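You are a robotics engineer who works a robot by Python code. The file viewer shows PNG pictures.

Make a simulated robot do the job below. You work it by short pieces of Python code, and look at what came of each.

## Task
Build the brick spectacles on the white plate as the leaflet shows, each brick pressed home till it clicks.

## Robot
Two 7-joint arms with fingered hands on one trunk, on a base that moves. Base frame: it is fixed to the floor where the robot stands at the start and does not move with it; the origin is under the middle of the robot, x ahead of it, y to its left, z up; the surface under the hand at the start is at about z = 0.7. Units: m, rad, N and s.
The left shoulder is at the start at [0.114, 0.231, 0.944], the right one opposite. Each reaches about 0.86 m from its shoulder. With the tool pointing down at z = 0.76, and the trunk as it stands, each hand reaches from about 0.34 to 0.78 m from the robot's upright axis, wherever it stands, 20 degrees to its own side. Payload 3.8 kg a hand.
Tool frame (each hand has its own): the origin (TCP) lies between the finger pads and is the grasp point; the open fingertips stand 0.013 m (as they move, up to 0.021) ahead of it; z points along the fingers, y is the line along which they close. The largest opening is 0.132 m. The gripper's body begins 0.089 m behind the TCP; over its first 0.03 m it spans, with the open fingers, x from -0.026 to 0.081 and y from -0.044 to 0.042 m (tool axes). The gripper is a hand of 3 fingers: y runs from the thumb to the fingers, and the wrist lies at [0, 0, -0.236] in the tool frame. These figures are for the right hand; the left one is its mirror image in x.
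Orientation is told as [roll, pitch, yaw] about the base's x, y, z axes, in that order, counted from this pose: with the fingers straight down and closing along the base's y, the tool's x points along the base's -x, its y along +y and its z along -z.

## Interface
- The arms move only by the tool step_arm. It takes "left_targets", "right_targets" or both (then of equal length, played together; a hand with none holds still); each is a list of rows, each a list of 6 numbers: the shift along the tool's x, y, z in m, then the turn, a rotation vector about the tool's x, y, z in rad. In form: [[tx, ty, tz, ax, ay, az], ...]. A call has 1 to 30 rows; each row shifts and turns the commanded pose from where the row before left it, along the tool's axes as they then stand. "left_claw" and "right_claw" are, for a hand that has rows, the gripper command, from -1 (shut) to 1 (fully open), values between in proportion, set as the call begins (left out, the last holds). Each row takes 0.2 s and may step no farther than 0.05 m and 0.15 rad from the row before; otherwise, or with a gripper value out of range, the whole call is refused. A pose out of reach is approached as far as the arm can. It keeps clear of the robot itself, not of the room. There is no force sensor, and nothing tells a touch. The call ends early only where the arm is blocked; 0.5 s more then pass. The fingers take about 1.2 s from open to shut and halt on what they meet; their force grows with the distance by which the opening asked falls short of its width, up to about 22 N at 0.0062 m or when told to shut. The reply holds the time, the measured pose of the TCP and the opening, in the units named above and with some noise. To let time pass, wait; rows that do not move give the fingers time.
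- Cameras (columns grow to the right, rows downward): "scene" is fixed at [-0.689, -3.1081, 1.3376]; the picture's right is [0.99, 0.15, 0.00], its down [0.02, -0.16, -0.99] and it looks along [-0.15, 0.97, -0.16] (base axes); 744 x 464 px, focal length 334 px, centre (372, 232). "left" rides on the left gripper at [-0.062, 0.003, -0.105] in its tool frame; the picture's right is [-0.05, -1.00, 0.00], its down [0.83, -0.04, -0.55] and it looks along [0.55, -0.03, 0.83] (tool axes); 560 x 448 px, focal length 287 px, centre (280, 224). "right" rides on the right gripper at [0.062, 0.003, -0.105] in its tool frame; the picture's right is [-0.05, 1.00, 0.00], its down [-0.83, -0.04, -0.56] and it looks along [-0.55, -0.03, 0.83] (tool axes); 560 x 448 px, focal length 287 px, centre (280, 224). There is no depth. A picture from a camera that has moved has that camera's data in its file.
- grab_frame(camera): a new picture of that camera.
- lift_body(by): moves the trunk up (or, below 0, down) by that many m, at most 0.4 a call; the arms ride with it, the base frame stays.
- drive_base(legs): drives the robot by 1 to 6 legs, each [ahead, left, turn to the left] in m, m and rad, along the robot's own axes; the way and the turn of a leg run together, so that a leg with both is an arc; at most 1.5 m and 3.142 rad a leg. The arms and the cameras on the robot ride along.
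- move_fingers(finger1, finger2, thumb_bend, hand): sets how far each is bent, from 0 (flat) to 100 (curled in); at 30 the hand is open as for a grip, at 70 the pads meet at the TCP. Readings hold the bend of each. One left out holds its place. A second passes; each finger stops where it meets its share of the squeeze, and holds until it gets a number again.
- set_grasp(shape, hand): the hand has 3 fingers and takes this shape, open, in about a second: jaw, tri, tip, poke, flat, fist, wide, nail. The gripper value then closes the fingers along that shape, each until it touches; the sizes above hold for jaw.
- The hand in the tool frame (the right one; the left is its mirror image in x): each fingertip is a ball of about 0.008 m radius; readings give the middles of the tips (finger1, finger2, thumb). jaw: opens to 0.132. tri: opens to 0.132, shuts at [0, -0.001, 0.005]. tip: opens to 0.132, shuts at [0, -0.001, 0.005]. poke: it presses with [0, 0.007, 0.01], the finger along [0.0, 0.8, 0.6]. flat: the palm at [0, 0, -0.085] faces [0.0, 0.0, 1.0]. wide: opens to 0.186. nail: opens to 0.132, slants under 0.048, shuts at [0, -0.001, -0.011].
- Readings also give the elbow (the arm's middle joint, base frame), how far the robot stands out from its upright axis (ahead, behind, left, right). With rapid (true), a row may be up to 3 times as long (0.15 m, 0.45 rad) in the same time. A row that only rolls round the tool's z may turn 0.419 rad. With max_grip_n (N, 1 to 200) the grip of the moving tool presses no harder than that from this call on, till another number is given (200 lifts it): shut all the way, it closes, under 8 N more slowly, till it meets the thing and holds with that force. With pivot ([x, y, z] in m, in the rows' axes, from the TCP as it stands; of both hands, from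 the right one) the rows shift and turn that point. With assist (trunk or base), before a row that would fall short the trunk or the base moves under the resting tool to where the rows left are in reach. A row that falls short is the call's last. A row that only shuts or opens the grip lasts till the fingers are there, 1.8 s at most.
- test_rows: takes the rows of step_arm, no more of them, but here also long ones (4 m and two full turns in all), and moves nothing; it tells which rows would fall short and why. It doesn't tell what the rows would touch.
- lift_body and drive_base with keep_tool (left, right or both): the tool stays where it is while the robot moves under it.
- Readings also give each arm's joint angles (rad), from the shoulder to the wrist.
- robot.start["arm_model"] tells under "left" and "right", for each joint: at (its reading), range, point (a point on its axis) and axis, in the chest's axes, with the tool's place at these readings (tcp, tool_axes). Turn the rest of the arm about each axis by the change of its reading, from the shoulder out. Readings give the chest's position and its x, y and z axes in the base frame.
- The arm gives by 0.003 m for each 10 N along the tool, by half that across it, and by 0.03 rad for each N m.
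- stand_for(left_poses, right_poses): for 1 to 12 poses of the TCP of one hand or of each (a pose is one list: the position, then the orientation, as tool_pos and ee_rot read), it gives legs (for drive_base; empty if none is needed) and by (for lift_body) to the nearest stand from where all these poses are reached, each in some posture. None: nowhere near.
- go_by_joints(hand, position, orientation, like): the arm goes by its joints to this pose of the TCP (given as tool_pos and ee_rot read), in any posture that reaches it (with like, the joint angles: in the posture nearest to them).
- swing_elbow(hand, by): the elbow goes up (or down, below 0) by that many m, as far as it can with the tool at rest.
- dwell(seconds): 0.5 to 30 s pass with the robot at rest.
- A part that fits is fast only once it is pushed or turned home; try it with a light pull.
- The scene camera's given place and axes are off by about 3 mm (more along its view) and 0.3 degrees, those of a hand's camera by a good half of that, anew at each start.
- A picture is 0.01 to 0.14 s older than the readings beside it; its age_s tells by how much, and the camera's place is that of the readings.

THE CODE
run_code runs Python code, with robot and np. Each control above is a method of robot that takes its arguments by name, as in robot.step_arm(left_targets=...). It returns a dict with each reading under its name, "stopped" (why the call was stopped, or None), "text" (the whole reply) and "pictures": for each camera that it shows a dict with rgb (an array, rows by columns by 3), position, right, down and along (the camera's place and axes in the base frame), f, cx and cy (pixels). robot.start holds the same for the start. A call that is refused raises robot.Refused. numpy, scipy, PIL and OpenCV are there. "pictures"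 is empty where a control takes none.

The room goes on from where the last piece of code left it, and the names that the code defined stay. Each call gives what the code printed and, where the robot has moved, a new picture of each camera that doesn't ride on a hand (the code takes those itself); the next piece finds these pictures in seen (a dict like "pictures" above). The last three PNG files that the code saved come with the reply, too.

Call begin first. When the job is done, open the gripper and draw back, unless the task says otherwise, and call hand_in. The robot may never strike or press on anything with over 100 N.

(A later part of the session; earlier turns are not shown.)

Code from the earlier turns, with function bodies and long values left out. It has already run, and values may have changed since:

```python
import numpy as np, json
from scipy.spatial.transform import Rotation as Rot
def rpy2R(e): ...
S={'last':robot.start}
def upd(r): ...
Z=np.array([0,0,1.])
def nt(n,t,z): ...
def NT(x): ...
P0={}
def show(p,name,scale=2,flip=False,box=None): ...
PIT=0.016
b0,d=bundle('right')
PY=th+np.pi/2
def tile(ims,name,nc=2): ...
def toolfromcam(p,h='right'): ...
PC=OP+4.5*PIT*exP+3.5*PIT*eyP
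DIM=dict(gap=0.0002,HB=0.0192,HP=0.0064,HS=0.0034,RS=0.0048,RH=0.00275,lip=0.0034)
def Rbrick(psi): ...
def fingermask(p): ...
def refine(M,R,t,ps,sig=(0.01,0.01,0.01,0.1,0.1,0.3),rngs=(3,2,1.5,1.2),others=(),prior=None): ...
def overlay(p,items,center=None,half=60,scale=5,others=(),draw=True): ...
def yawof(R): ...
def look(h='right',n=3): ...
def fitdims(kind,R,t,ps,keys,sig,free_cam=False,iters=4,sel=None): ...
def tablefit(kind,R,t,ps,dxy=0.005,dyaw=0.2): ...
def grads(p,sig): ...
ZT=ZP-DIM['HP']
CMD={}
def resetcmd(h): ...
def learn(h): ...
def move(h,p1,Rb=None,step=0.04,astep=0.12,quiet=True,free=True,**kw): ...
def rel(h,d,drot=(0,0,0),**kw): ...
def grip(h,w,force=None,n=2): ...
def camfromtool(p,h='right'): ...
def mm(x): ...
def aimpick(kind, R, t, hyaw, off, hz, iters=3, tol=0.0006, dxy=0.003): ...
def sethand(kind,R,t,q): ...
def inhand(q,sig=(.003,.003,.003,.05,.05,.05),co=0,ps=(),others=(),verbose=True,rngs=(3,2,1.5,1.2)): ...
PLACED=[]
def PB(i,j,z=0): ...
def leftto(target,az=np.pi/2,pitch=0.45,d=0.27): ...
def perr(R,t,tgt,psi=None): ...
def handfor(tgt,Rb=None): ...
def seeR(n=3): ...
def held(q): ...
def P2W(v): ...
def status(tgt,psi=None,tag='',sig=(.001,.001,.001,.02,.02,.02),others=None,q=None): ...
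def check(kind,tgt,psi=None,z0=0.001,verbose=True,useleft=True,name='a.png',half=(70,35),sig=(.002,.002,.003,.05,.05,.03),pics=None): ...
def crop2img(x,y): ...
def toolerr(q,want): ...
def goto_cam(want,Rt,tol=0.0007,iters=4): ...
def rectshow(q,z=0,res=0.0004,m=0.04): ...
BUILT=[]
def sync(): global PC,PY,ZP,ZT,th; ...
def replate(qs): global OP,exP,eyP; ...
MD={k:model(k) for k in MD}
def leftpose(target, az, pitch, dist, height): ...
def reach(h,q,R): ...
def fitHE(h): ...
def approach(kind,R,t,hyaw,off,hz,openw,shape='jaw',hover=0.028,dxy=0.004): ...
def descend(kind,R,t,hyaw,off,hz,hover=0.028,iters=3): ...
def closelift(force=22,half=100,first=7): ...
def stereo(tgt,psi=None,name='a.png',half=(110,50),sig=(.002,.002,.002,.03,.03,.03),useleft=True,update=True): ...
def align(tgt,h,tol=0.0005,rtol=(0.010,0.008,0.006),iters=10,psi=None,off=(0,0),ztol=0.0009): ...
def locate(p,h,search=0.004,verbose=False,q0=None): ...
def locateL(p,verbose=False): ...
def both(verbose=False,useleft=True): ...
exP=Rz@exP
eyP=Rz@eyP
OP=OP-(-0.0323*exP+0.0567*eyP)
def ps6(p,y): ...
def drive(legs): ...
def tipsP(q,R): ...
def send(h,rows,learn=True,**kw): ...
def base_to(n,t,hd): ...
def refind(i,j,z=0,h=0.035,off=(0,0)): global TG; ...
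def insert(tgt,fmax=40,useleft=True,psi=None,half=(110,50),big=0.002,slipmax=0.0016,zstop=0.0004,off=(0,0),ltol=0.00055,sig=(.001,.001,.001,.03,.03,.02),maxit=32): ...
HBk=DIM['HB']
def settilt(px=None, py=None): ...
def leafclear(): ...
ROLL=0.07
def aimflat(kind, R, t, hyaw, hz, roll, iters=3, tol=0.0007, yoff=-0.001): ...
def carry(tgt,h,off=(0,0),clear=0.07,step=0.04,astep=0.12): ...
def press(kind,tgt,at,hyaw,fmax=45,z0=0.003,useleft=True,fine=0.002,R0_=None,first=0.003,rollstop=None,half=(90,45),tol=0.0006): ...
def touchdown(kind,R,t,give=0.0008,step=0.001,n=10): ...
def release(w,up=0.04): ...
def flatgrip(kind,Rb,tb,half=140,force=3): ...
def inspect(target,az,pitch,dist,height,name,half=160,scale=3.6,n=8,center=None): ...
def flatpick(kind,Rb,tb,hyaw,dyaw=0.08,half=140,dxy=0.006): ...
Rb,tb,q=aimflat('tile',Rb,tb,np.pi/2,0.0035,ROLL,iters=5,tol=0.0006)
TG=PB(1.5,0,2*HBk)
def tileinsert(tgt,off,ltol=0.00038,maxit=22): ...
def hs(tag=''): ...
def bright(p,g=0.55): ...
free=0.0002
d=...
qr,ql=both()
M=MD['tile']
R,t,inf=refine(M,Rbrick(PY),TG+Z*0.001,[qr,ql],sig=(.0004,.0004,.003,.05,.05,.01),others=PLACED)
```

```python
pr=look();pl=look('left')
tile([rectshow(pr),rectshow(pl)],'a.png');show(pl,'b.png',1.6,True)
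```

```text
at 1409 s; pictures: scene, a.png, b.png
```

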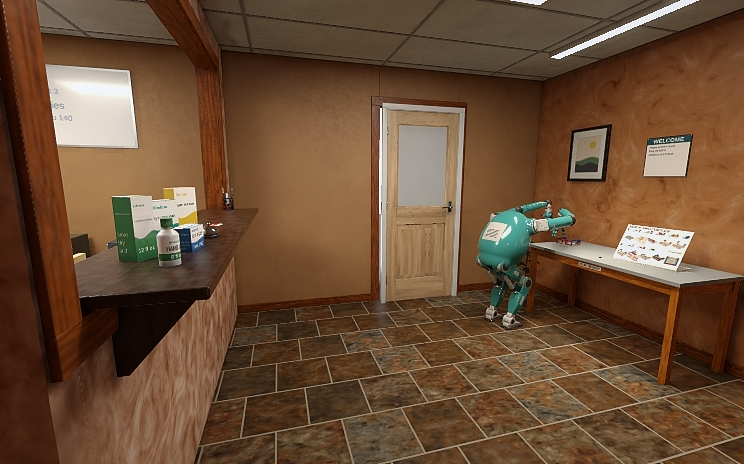

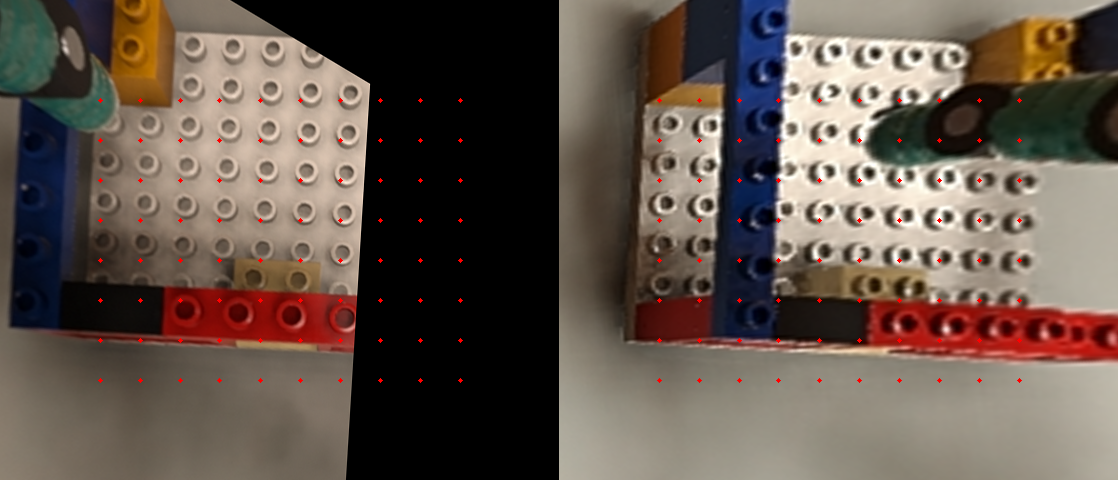

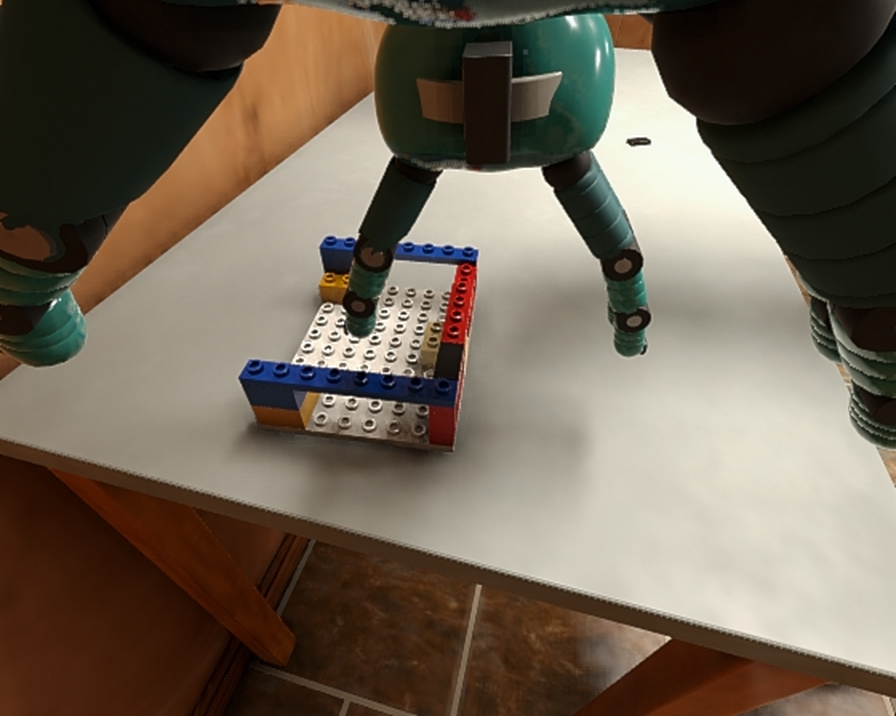

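```python
OP=OP+0.0232*eyP+0.0*exP
Rz=Rot.from_euler('z',-0.05).as_matrix();exP=Rz@exP;eyP=Rz@eyP;sync()
BUILT.append(('tile',1.5,0,2*HBk));sync()
qr=locate(pr,'right',search=0.004,verbose=True);replate([qr])
OP_dist=np.array([0.5741992,0.36342567,OP[2]])
def where():
    c=PC;c0=b0[2]+4.5*PIT*b0[3]+3.5*PIT*b0[4];c1=OP_dist+4.5*PIT*b0[3]+3.5*PIT*b0[4]
    print('from start',mm([(c-c0)@exP,(c-c0)@eyP]),'from slid place',mm([(c-c1)@exP,(c-c1)@eyP]),'yaw',round(PY,3))
where()
TG=PB(1.5,0,2*HBk)
leftto(PB(2.5,1.5,0.03),az=1.6,pitch=0.2,d=0.30)
move('right',TG+Z*0.05,rpy2R([0,0,PY+np.pi/2]))
grip('right',0,force=22)
ims=press('tile',TG,(0,-0.001),np.pi/2,fmax=28,z0=0.0005,fine=0.002,half=(90,40));tile(ims,'b.png')
rel('right',Z*0.035);grip('right',0.08)
qr,ql=both()
R,t,inf=refine(M,Rbrick(PY),TG,[qr,ql],sig=(.0004,.0004,.003,.05,.05,.01),others=PLACED[:-1]);print([mm(x) for x in perr(R,t,TG)],inf['n'])
tile([overlay(bright(q),[(M,R,t)],half=h,scale=280/h,others=PLACED[:-1]) for q,h in zip([qr,ql],(70,35))],'a.png')
```

```text
right studs 33 32 in 32 med 0.04 shift [-0.5 -0.8 -0.1]
plate moved [-0.4  0.8  0.1] turned 0.0001
from start [-23.9  12. ] from slid place [42.5 28.5] yaw 0.55
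t 1410.7 left [0.5873 0.4312 0.8574] [-0.005  0.201  2.145] w 0.1854 stopped None
tips y [ 0.4  1.9 -3.4] z [3.8 4.4 2.2]
at [ 0.4 -0.2  0.4] 34
F 2 tool [0.8 0.7 2.4] brick [-0.   0.1  0.3] [ 34. -40.  -2.] [0.1, 0.3] plate [ 0.7  0.7 -0.1] tips [ 0.4  1.9 -3.4]
F 6 tool [-0.1  1.1  1.8] brick [-0.1  0.3  0.6] [ 72. -75.  -2.] [0.14, 0.27] plate [1.5 1.2 0.1] tips [ 0.4  1.9 -3.4]
F 11 tool [0.3 0.1 1.2] brick [-0.   0.1  0.7] [ 56. -69.  -1.] [0.19, 0.39] plate [ 1.  -0.3 -0.1] tips [ 0.4  1.9 -3.4]
F 17 tool [0.3 0.1 1.1] brick [-0.1  0.   1.5] [34. -5. -4.] [0.17, 0.26] plate [ 0.9 -0.2 -0.1] tips [ 0.4  1.9 -3.4]
F 24 tool [0.3 0.  1. ] brick [0.1 0.2 1. ] [51. 83.  1.] [0.25, 0.13] plate [ 0.3 -0.4  0.3] tips [ 0.4  1.9 -3.4]
F 30 tool [0.3 0.  0.9] brick [ 0.1  0.2 -0.1] [52. 50.  1.] [0.16, 0.2] plate [ 0.4 -0.4  0.2] tips [ 0.1  1.9 -3.4]
[array([ 0.1, -0. ,  0.7]), array([ 6.4, 56.3, -0.7])] [92, 56]
at 1438 s; pictures: scene, b.png, a.png
```

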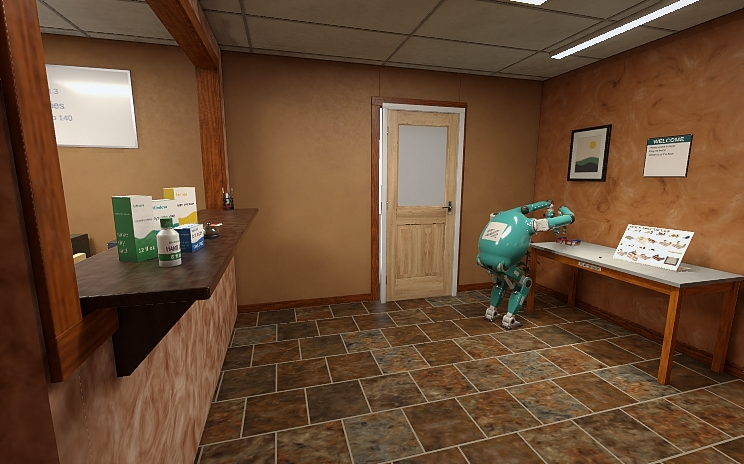

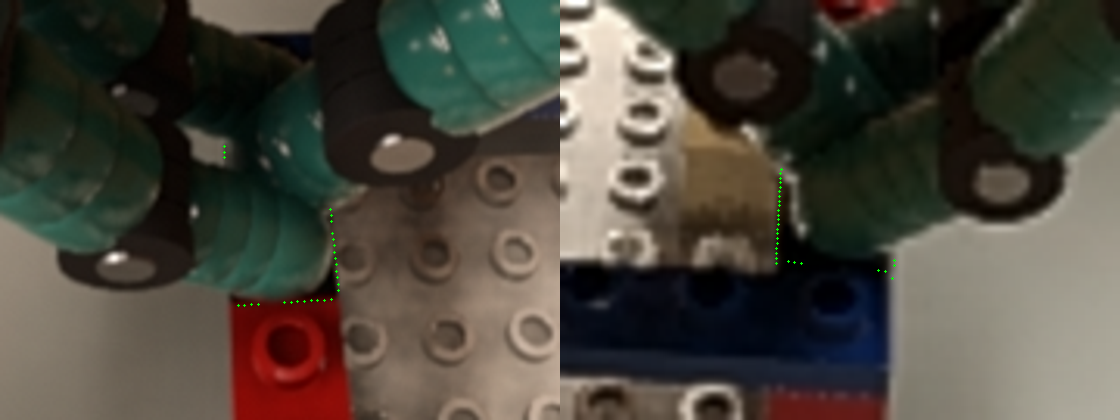

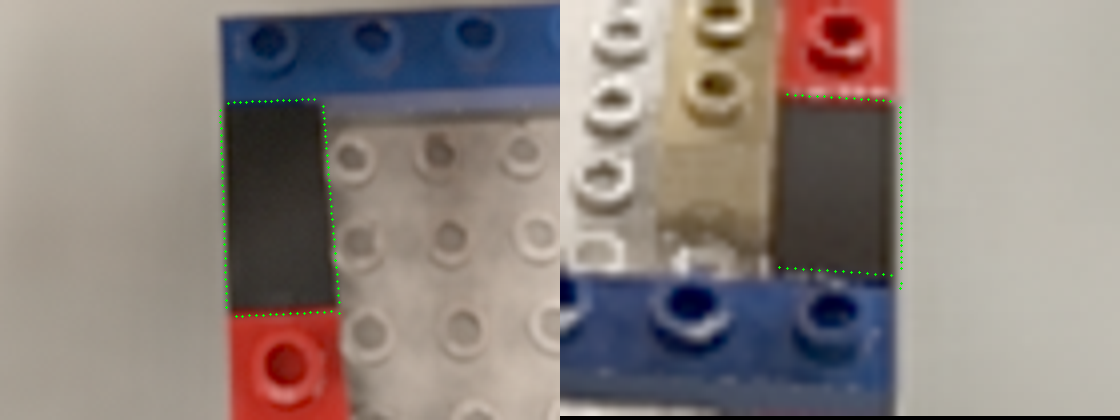

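```python
move('right',nt(0.62,-0.33,0.83),rpy2R([0,0,1.0]))
p=inspect(PB(3.5,-0.5,0.025),2.9,0.74,0.165,0.083,'b.png',half=150,scale=4,center=PB(4,0,0.025))
overlay(bright(p,0.7),PLACED,center=PB(1.8,0,0.04),half=60,scale=9,draw=False).save('a.png')
```

```text
[array([-69., -44.,  27.]), array([144., -97.,  27.]), array([-62., -16.,  54.]), array([152., -68.,  54.])]
at 1445 s; pictures: scene, b.png, a.png
```

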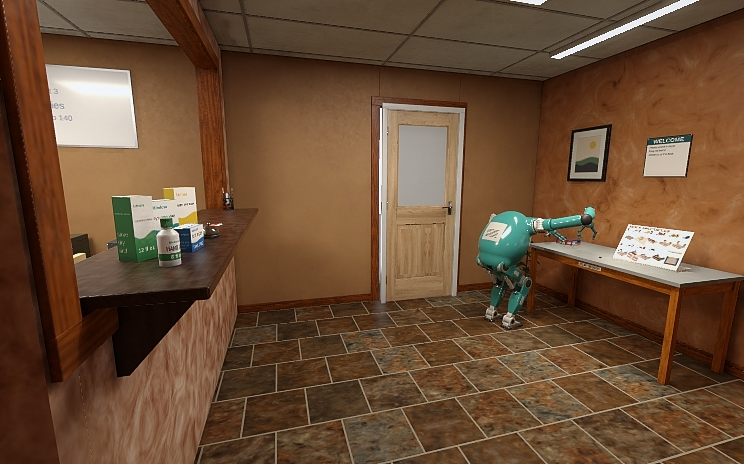

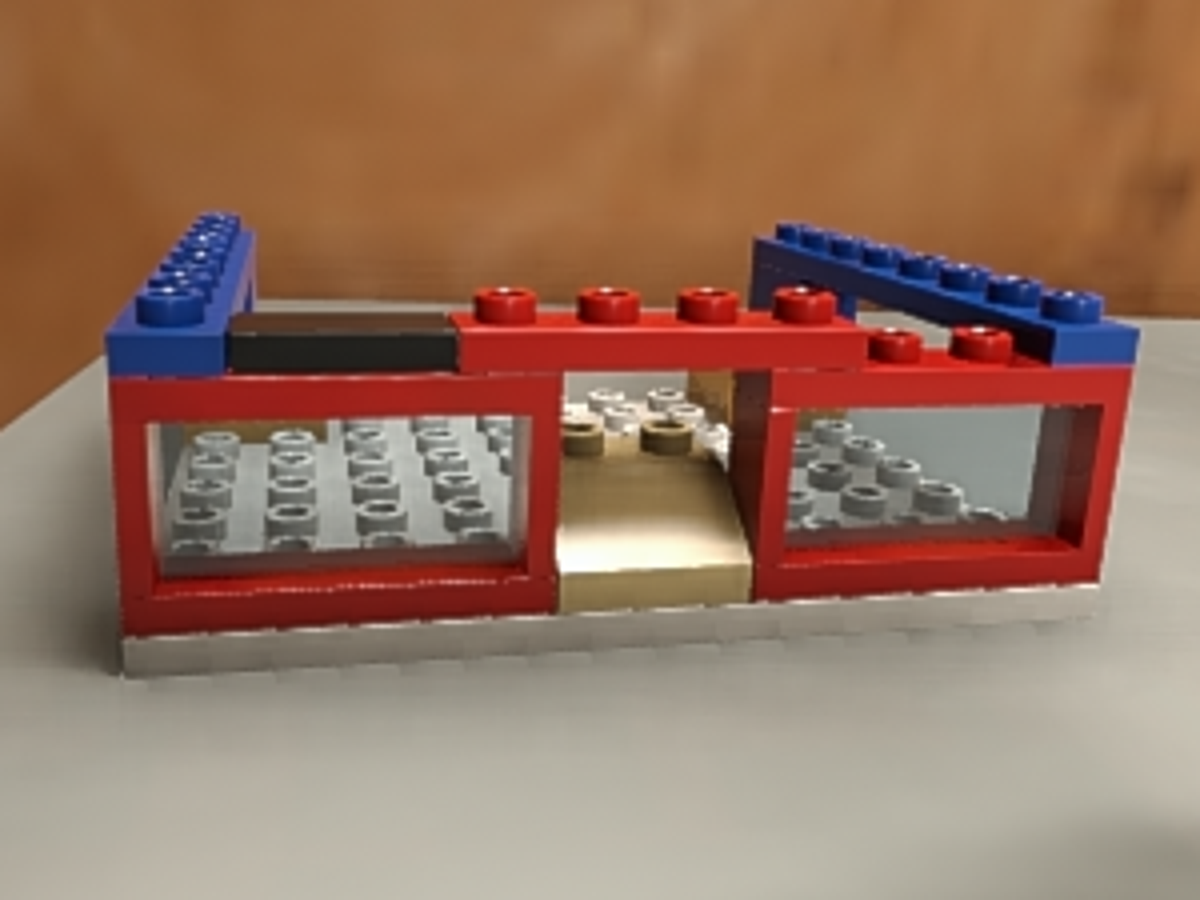

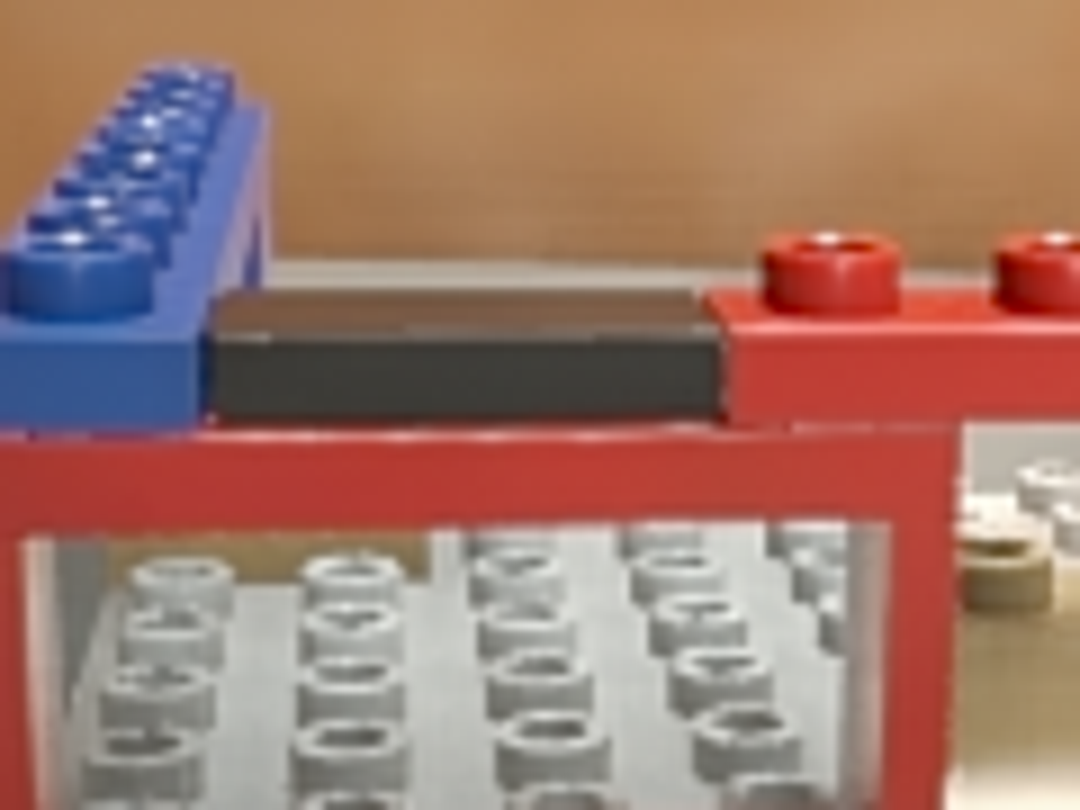

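```python
rel('left',Z*0.09)
leftto(PB(6,1.5,0.03),az=1.6,pitch=0.1,d=0.31)
tb=P0['k2'].copy();tb[2]=ZT;Rb=Rbrick(1.05-np.pi/2)
assert reach('right',tb-Z*0.004,rpy2R([ROLL,0,1.05]))
move('right',nt(0.55,-0.40,0.80),rpy2R([ROLL,0,1.05]))
upd(robot.set_grasp(shape='nail',hand='right'));grip('right',0.023,force=22)
Rb,tb,q=flatpick('tile',Rb,tb,np.pi/2,dyaw=0.36,half=70);leafclear()
```

```text
['left hand out of reach, approached as far as the arm can: row 12 (row 12: the arm is stretched; short by 0.008 m and 0.105 rad)'] None
Traceback (most recent call last):
  File "code125", line 3, in <module>
    leftto(PB(6,1.5,0.03),az=1.6,pitch=0.1,d=0.31)
    ~~~~~~^^^^^^^^^^^^^^^^^^^^^^^^^^^^^^^^^^^^^^^^
  File "code34", line 23, in leftto
    q=viewpose('left',target,R,d);move('left',q,R,quiet=False)
                                  ~~~~^^^^^^^^^^^^^^^^^^^^^^^^
  File "code32", line 29, in move
    r=send(h,rows[:30],**kw); rows=rows[30:]
  File "code70", line 8, in send
    resetcmd(h);print([l for l in r['text'].split('\n') if 'short' in l or 'stop' in l],r['stopped']);raise RuntimeError('arm stopped or fell short')
                                                                                                      ^^^^^^^^^^^^^^^^^^^^^^^^^^^^^^^^^^^^^^^^^^^^^^^
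RuntimeError: arm stopped or fell short
at 1449 s; pictures: scene
```

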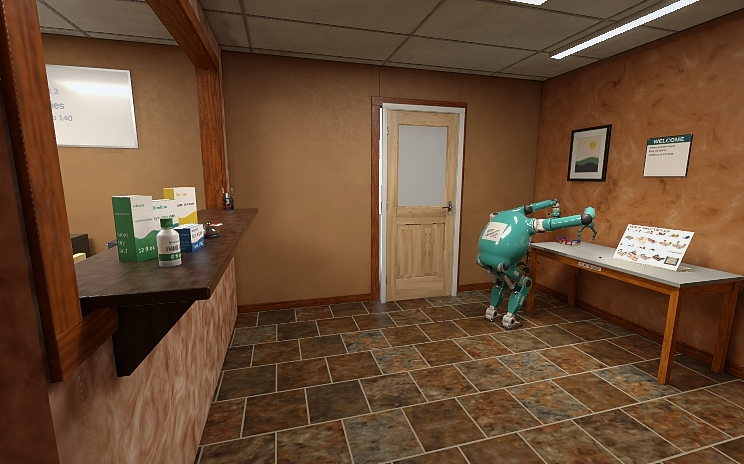

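```python
leftto(PB(5,1,0.03),az=1.72,pitch=0.22,d=0.31)
tb=P0['k2'].copy();tb[2]=ZT;Rb=Rbrick(1.05-np.pi/2)
assert reach('right',tb-Z*0.004,rpy2R([ROLL,0,1.05]))
move('right',nt(0.55,-0.40,0.80),rpy2R([ROLL,0,1.05]))
upd(robot.set_grasp(shape='nail',hand='right'));grip('right',0.023,force=22)
Rb,tb,q=flatpick('tile',Rb,tb,np.pi/2,dyaw=0.36,half=70);leafclear()
```

```text
t 1450.3 left [0.5837 0.3924 0.8622] [0.004 0.216 2.275] w 0.1854 stopped None
[ 0.5705 -0.5182  0.6979] 0.9463678228821985 [0.11]
elbow [ 0.29  -0.54   1.038] wrist [ 0.579 -0.529  0.963] forearm-leaflet 0.204 hand-leaflet 0.103 [ 1.8   2.22 -1.51  1.69  1.98 -1.31 -2.08]
at 1460 s; pictures: scene, b.png
```

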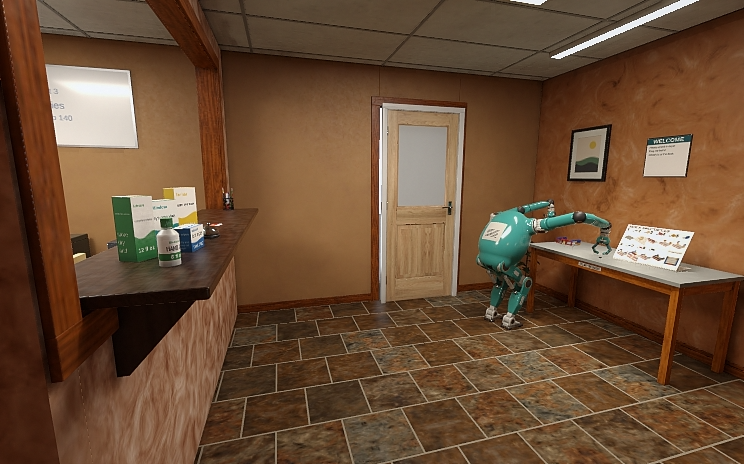

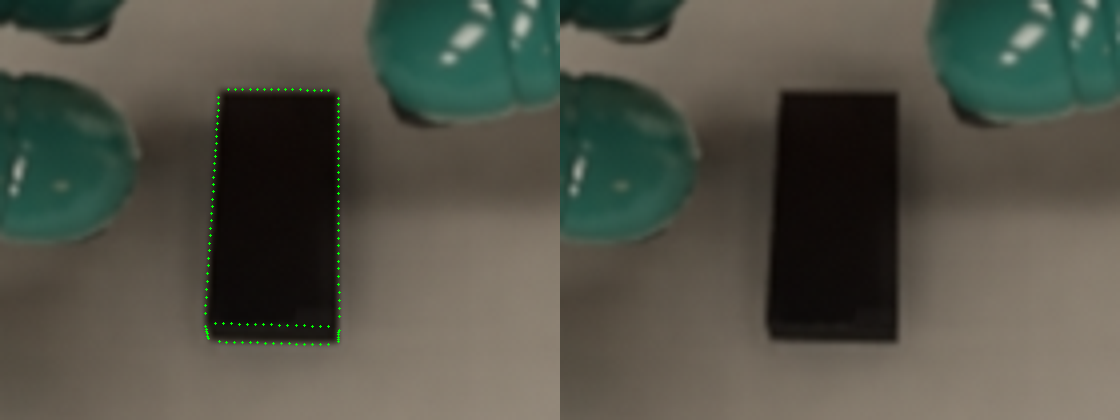

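```python
print(ROLL,S['last']['right_shape'],S['last']['right_width'],NT(tb),yawof(Rb))
Rb,tb,q=aimflat('tile',Rb,tb,np.pi/2,0.02,ROLL,iters=2,tol=0.001)
Rb,tb,q=aimflat('tile',Rb,tb,np.pi/2,0.0035,ROLL,iters=5,tol=0.0006)
tile([overlay(q,[(MD['tile'],Rb,tb)],half=100,scale=2.8),overlay(q,[(MD['tile'],Rb,tb)],half=100,scale=2.8,draw=False)],'a.png')
```

```text
0.07 nail 0.0222 [ 0.57047972 -0.51822304  0.69790825] -0.6244285039126981
brick [ 0.7322 -0.2406  0.6981] -0.623 [0.1] err [ 0.8 -0.9  9.4] [ -3.   -7.9 100.3]
brick [ 0.7325 -0.2405  0.6981] -0.623 [0.11] err [-0.   0.5  0.2] [-2.  -3.3  4.3]
brick [ 0.7325 -0.2405  0.6981] -0.624 [0.11] err [-0.2 -0.6 16.8] [-2.  -3.4  5. ]
brick [ 0.7319 -0.2405  0.6982] -0.624 [0.14] err [0.4 0.2 0.4] [-2.  -1.7 -4.7]
at 1464 s; pictures: scene, a.png
```

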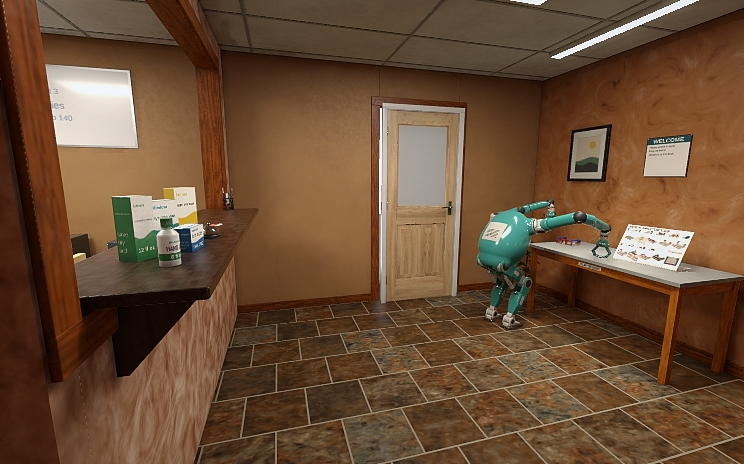

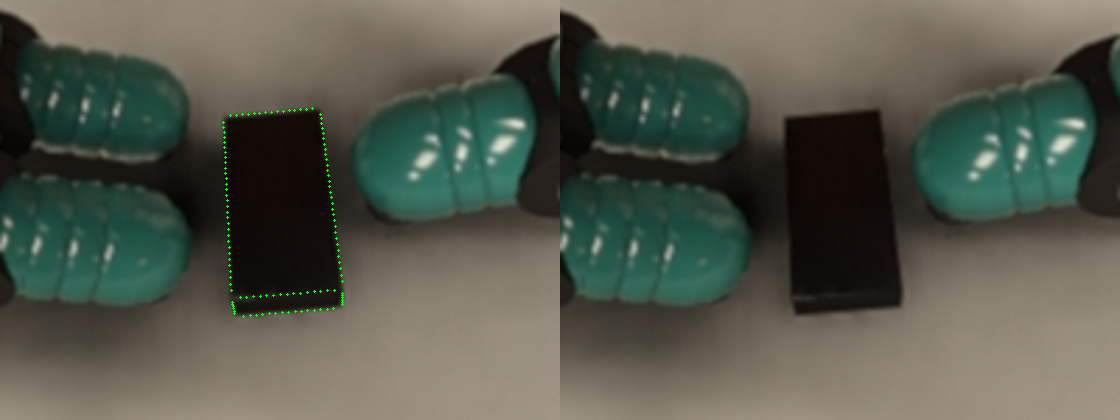

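```python
flatgrip('tile',Rb,tb,half=80)
```

```text
height 4.0 read 3.9 give 0.0 in tool [ 0.4 -1.8  3.9] tips z [-10.6 -10.4 -12.4] 0.0222
height 2.8 read 2.7 give -0.1 in tool [ 0.4 -1.7  2.7] tips z [-10.6 -10.4 -12.4] 0.0222
height 1.7 read 1.7 give -0.1 in tool [ 0.4 -1.7  1.6] tips z [-10.6 -10.4 -12.4] 0.0222
height 0.7 read 0.5 give -0.2 in tool [ 0.4 -1.6  0.6] tips z [-10.6 -10.4 -12.4] 0.0222
height 0.2 read 0.3 give 0.4 in tool [ 0.5 -1.5  0.1] tips z [-10.6 -10.4 -12.4] 0.0222
height -0.4 read -0.2 give 0.9 in tool [ 0.5 -1.6 -0.5] tips z [-10.6 -10.4 -11.3] 0.0228
height -0.5 read -0.7 give 1.6 in tool [ 0.6 -0.7 -0.5] tips z [-10.6 -10.4 -11.2] 0.0227
0.012 [[0.0117, 0.0131, -0.0107], [-0.0126, 0.0128, -0.0104], [-0.0003, -0.0157, -0.0131]]
in hand [ 0.8 -2.  -1.7] tilt [-25.9  73.8] yaw -1.578 [70] [0.1] sd [ 0.23  0.27  0.52 15.82 14.89  4.85]
in hand [ 1.3 -2.1  0.9] tilt [-38.3  76.4] yaw -1.575 [65] [0.11] sd [ 0.26  0.28  0.58 16.37 15.78  5.95]
above table 0.3 0.01
in hand [ 1.3 -2.1  1.4] tilt [-46.   56.7] yaw -1.577 [69] [0.17] sd [ 0.24  0.29  0.57 17.49 16.45  6.49]
above table 3.9 0.0098
in hand [ 1.2 -1.9  1.6] tilt [-29.4  47.3] yaw -1.577 [68] [0.14] sd [ 0.26  0.29  0.59 17.46 16.49  6.54]
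above table 7.5 0.0094
at 1479 s; pictures: scene, a.png
```

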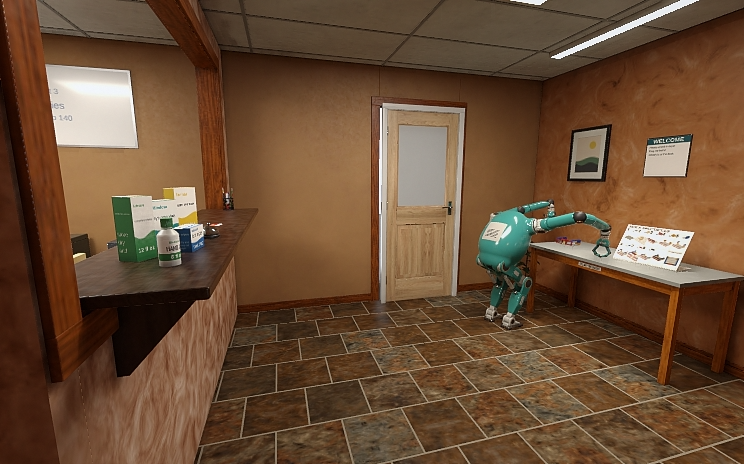

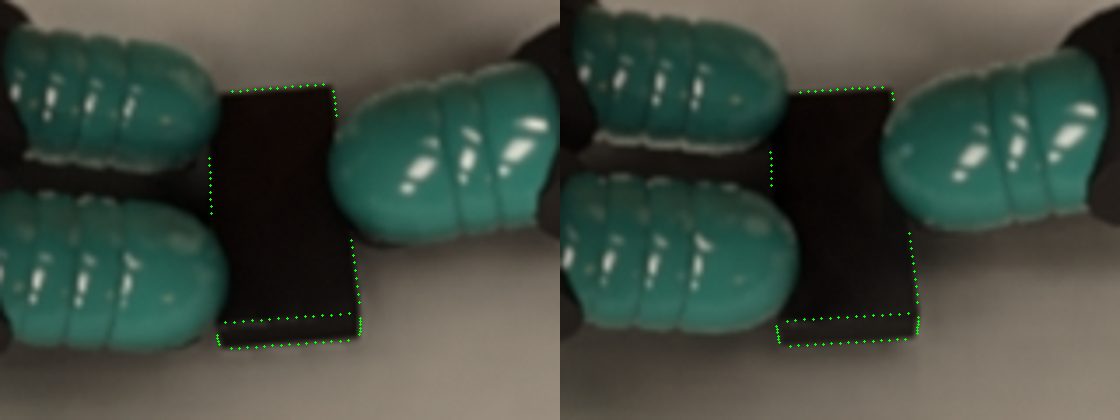

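```python
for k in range(6):
    upd(robot.dwell(seconds=4))
    q=look(); R,t=inhand(q,co=0.001,sig=(.002,.002,.002,.01,.01,.03));print('above',mm(t[2]-ZT),S['last']['right_width'])
tile([overlay(q,[(MD['tile'],R,t)],half=80,scale=3.5),overlay(q,[(MD['tile'],R,t)],half=80,scale=3.5,draw=False)],'a.png')
```

```text
in hand [ 1.1 -1.4  1.8] tilt [-28.9  51.6] yaw -1.571 [70] [0.15] sd [0.21 0.22 0.49 8.56 8.69 5.87]
above 7.2 0.0092
in hand [ 0.8 -1.8  2.3] tilt [-34.6  49.5] yaw -1.573 [69] [0.12] sd [0.18 0.19 0.41 8.61 8.55 6.3 ]
above 6.7 0.0094
in hand [ 1.2 -1.6  1.8] tilt [-30.9  50.8] yaw -1.57 [68] [0.1] sd [0.21 0.22 0.48 8.7  8.65 6.46]
above 7.2 0.0089
in hand [ 1.2 -1.6  1.9] tilt [-28.3  51.9] yaw -1.57 [68] [0.11] sd [0.21 0.22 0.48 8.78 8.69 6.48]
above 7.2 0.0089
in hand [ 1.1 -1.6  2. ] tilt [-26.4  52.7] yaw -1.57 [68] [0.11] sd [0.21 0.22 0.49 8.76 8.7  6.3 ]
above 7.1 0.0089
in hand [ 0.8 -1.8  2.5] tilt [-30.5  52.4] yaw -1.568 [71] [0.14] sd [0.19 0.2  0.44 8.66 8.62 6.05]
above 6.5 0.0088
at 1506 s; pictures: scene, a.png
```

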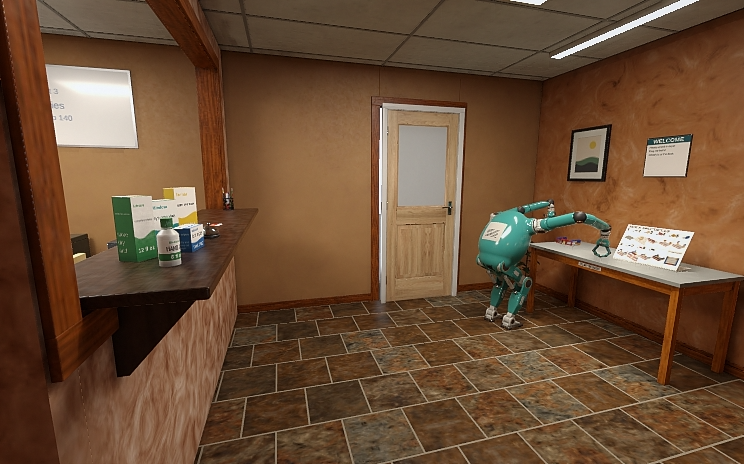

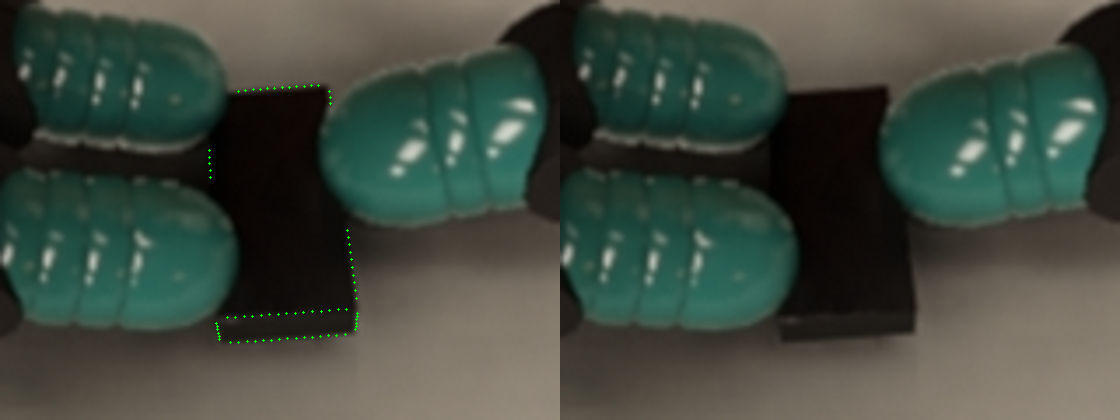

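```python
settilt(-0.015,0.06); TG=PB(7.5,0,2*HBk); rel('right',Z*0.015,step=0.005)
move('right',nt(0.58,-0.2,ZT+0.025),rpy2R([ROLL,0,1.4]),step=0.015,astep=0.08)
q=look(); R,t=inhand(q,co=0.001,sig=(.002,.002,.002,.01,.01,.03));print('above',mm(t[2]-ZT),S['last']['right_width'])
tile([overlay(q,[(MD['tile'],R,t)],half=80,scale=3.5),overlay(q,[(MD['tile'],R,t)],half=280,scale=1,draw=False)],'a.png')
```

```text
in hand [ 0.7 -1.8  2.8] tilt [-23.4  58. ] yaw -1.565 [73] [0.13] sd [0.09 0.23 0.4  8.32 9.19 5.03]
above 22.8 0.0088
at 1512 s; pictures: scene, a.png
```

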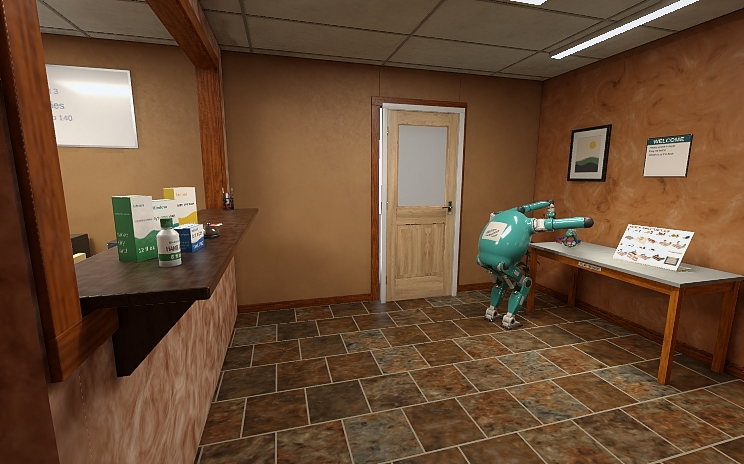

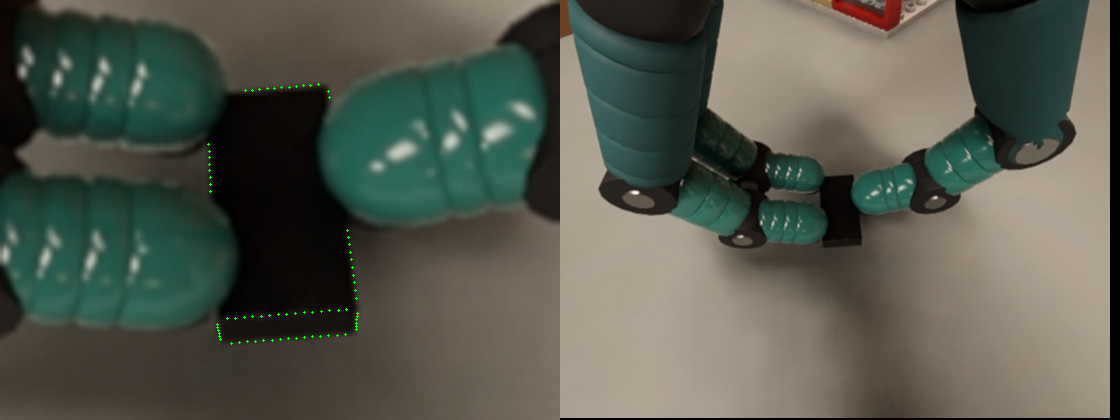

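```python
carry(TG,0.018,clear=0.068,step=0.012,astep=0.06)
qr,ql,R,t=stereo(TG,half=(120,50),name='b.png',sig=(.001,.001,.001,.02,.02,.02))
print(S['last']['right_width'])
```

```text
in hand [ 0.8 -1.7  2.6] tilt [-6.2 56.2] yaw -1.568 [70, 42] [0.18, 0.38] sd [ 0.11  0.13  0.21 10.84 15.72  5.45]
err [ 1.1  1.5 18.2] rot [ 0.3 17.6 -7.4] plate [0.8 0.  0.5]
0.0088
at 1519 s; pictures: scene, b.png
```

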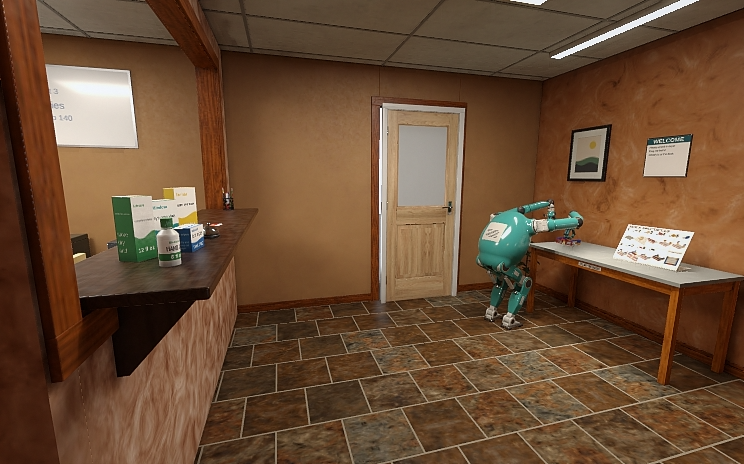

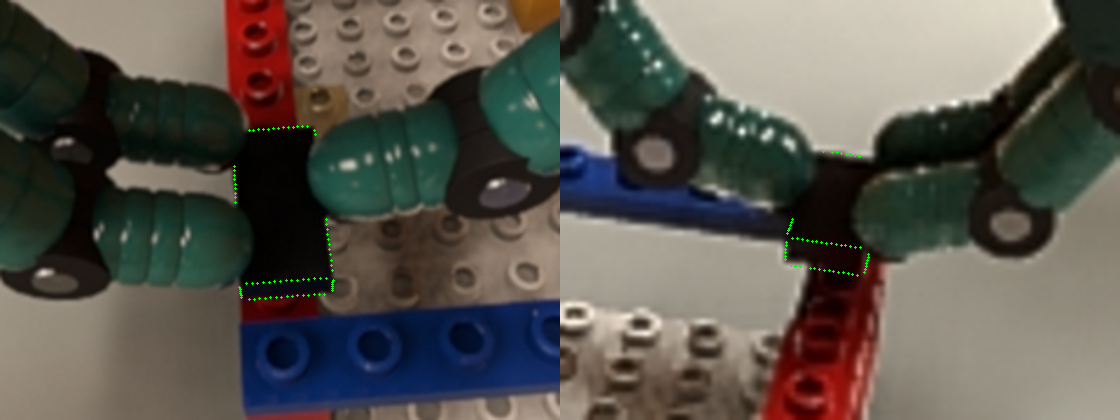

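```python
q,g=align(TG,0.012,rtol=(0.025,0.015,0.01),off=(0,0),tol=0.0005,iters=5)
qr,ql,R,t=stereo(TG,half=(120,50),name='a.png',sig=(.0007,.0007,.0007,.015,.015,.015))
q,g=align(TG,0.0077,rtol=(0.025,0.015,0.01),off=(0,0),tol=0.0004,iters=7)
qr,ql,R,t=stereo(TG,half=(120,50),name='b.png',sig=(.0007,.0007,.0007,.015,.015,.015),update=False)
```

```text
aligned 2 err [-0.1  0.1  0.7] rot [ 0.9  0.8 -6.9] studs 23 plate [ 0.6 -0.1  0.7]
in hand [ 0.7 -1.7  2.8] tilt [-6.3 52.9] yaw -1.567 [71, 31] [0.15, 0.13] sd [ 0.09  0.11  0.18  9.29 12.04  4.58]
err [-0.2  0.2 12.4] rot [-3.1  1.8 -5.2] plate [ 0.9 -0.1  0.6]
aligned 1 err [-0.2  0.2 -0.4] rot [-1.8  1.4 -5. ] studs 22 plate [ 0.8 -0.1 -0.2]
in hand [ 0.6 -1.8  2.9] tilt [-0. 49.] yaw -1.569 [65, 35] [0.12, 0.32] sd [ 0.1   0.13  0.25 11.48 12.93  4.74]
err [-0.4  0.3  7.3] rot [-7.   8.  -5.7] plate [ 1.1 -0.  -0.2]
at 1524 s; pictures: scene, a.png, b.png
```

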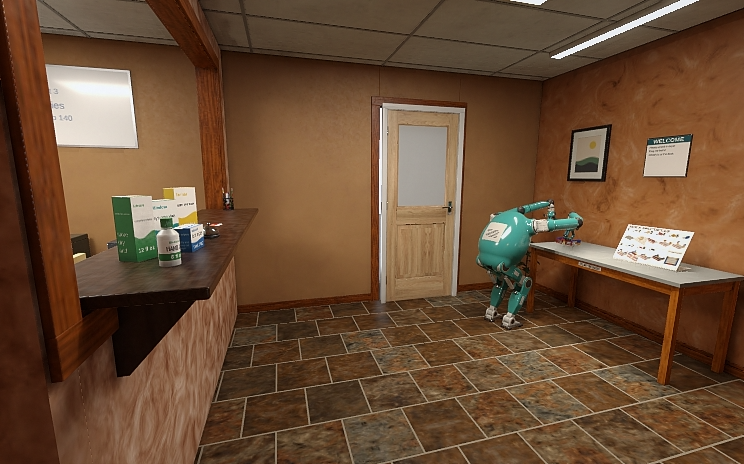

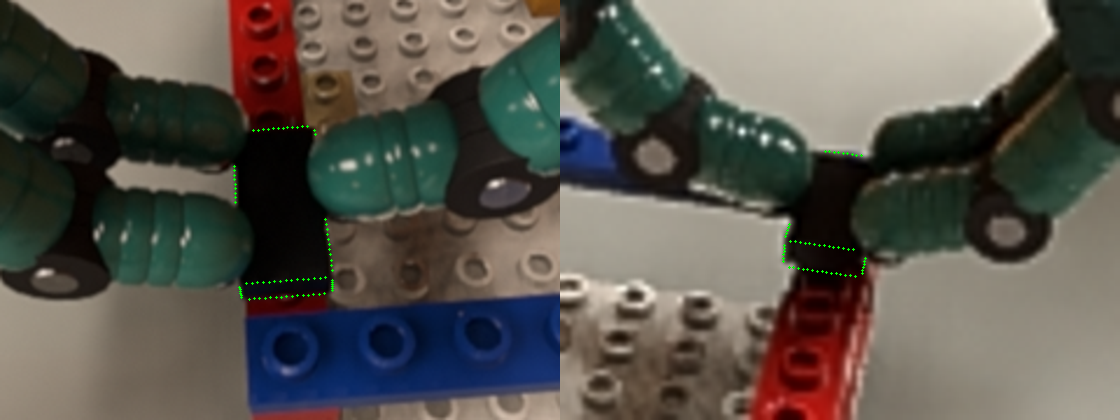

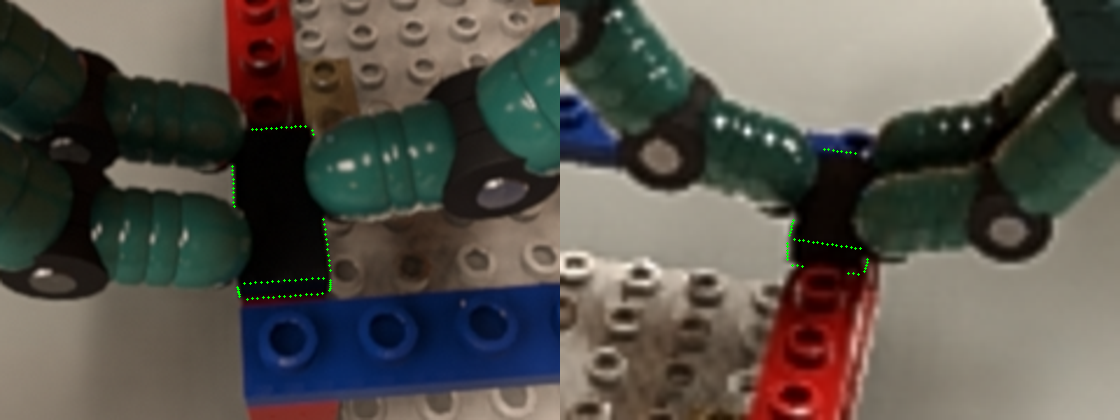

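```python
q,e,d=hs('0');fd=d[2]
for k in range(5):
    rel('right',-Z*0.001,free=False)
    q,e,d=hs(str(k+1));F=(fd-d[2])/0.0003;print('   F',round(F,1))
    if F>4 or np.abs(e[:2]).max()>0.0006: break
qr,ql=both();R,t=held(qr)
tile([overlay(q,[(MD['tile'],R,t)],half=h,scale=280/h,draw=dr) for dr in (True,False) for q,h in ((qr,120),(ql,50))],'a.png',2)
```

```text
0 hand [-0.3  0.1  7.5] [-3.  1. -5.] cmd-cam [-0.7 -1.8  0.3] plate [ 0.8 -0.  -0. ] w 0.0082
1 hand [-0.3  0.1  7.5] [-3.  1. -6.] cmd-cam [-0.7 -1.8 -0.7] plate [ 0.8 -0.  -0. ] w 0.0084
   F 3.4
2 hand [-0.3  0.1  6.3] [-2.  2. -6.] cmd-cam [-0.7 -1.8 -0.6] plate [ 0.8  0.2 -0.3] w 0.0083
   F 2.9
3 hand [-0.4  0.2  5.4] [-4.  1. -5.] cmd-cam [-0.6 -1.9 -0.7] plate [1.5 0.4 0.2] w 0.0083
   F 3.1
4 hand [-0.3  0.6  3.9] [-1.  1. -7.] cmd-cam [-0.7 -2.3 -0.2] plate [ 1.  -0.1 -0.2] w 0.0083
   F 1.6
at 1530 s; pictures: scene, a.png
```

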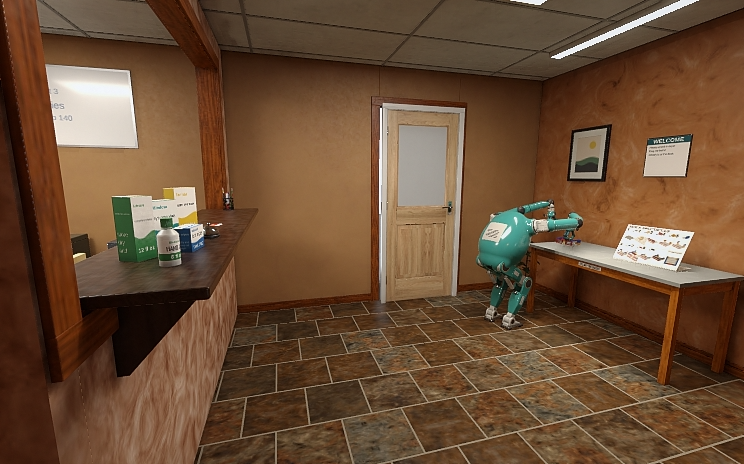

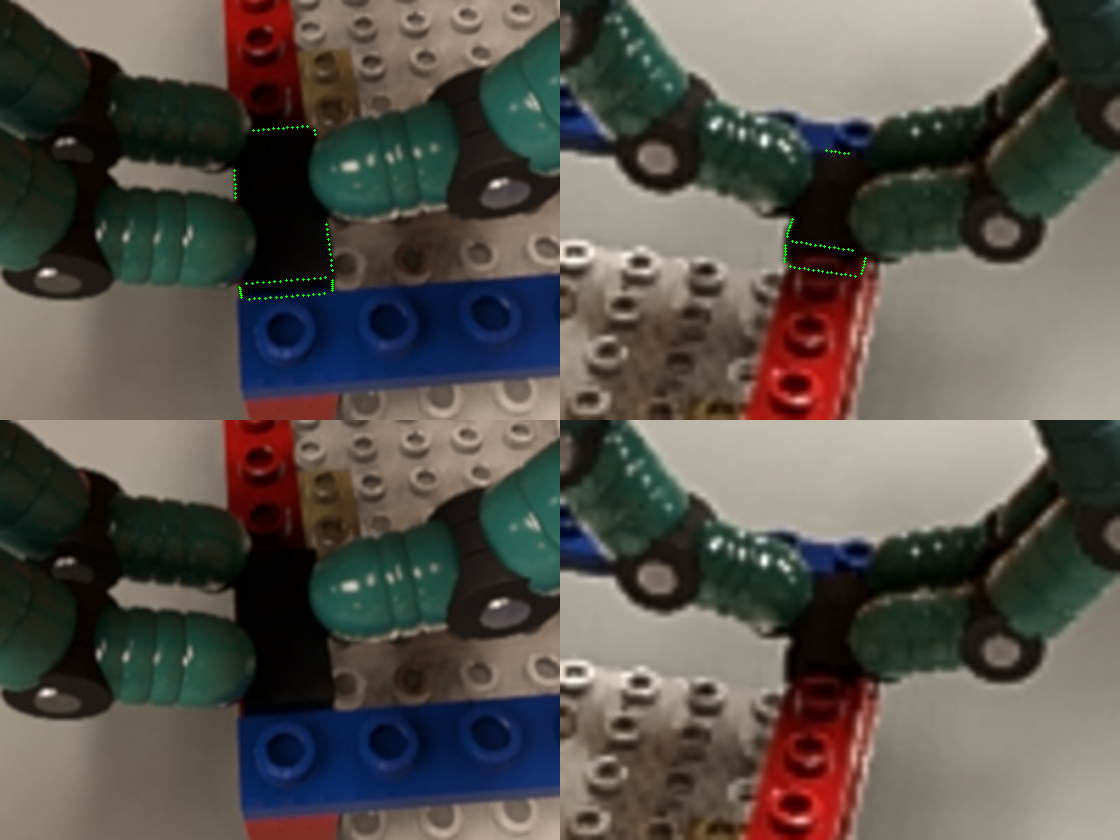

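```python
print(DIM, MD['tile']['h'])
fd=-0.0003
rel('right',P2W([0.0001,-0.0003,-0.0005]),free=False);q,e,d=hs('a');print('   F',round((fd-d[2])/0.0003,1))
for k in range(5):
    rel('right',-Z*0.001,free=False)
    q,e,d=hs(str(k+1));F=(fd-d[2])/0.0003;print('   F',round(F,1))
    if F>6 or np.abs(e[:2]).max()>0.0007: break
qr,ql=both();R,t=held(qr)
tile([overlay(q,[(MD['tile'],R,t)],half=h,scale=280/h,draw=dr) for dr in (True,False) for q,h in ((qr,120),(ql,50))],'a.png',2)
```

```text
{'gap': 0.0006, 'HB': 0.0192, 'HP': 0.0064, 'HS': 0.0043, 'RS': 0.0048, 'RH': 0.0027, 'lip': 0.0064} 0.0064
a hand [-0.2  0.6  4.1] [-1.  0. -7.] cmd-cam [-0.8 -2.6 -0.9] plate [ 0.8 -0.2 -0. ] w 0.0083
   F 1.9
1 hand [-0.4 -0.2  3.7] [-4. -2. -6.] cmd-cam [-0.5 -1.8 -1.5] plate [0.4 1.4 0.2] w 0.0085
   F 3.9
2 hand [-0.3 -0.2  2.7] [-4.  2. -4.] cmd-cam [-0.6 -1.8 -1.5] plate [ 1.6  0.3 -1. ] w 0.0091
   F 4.0
3 hand [-0.5 -0.5  2.8] [-1.  0. -6.] cmd-cam [-0.5 -1.5 -2.5] plate [ 0.8  0.1 -0.7] w 0.0091
   F 7.4
at 1534 s; pictures: scene, a.png
```

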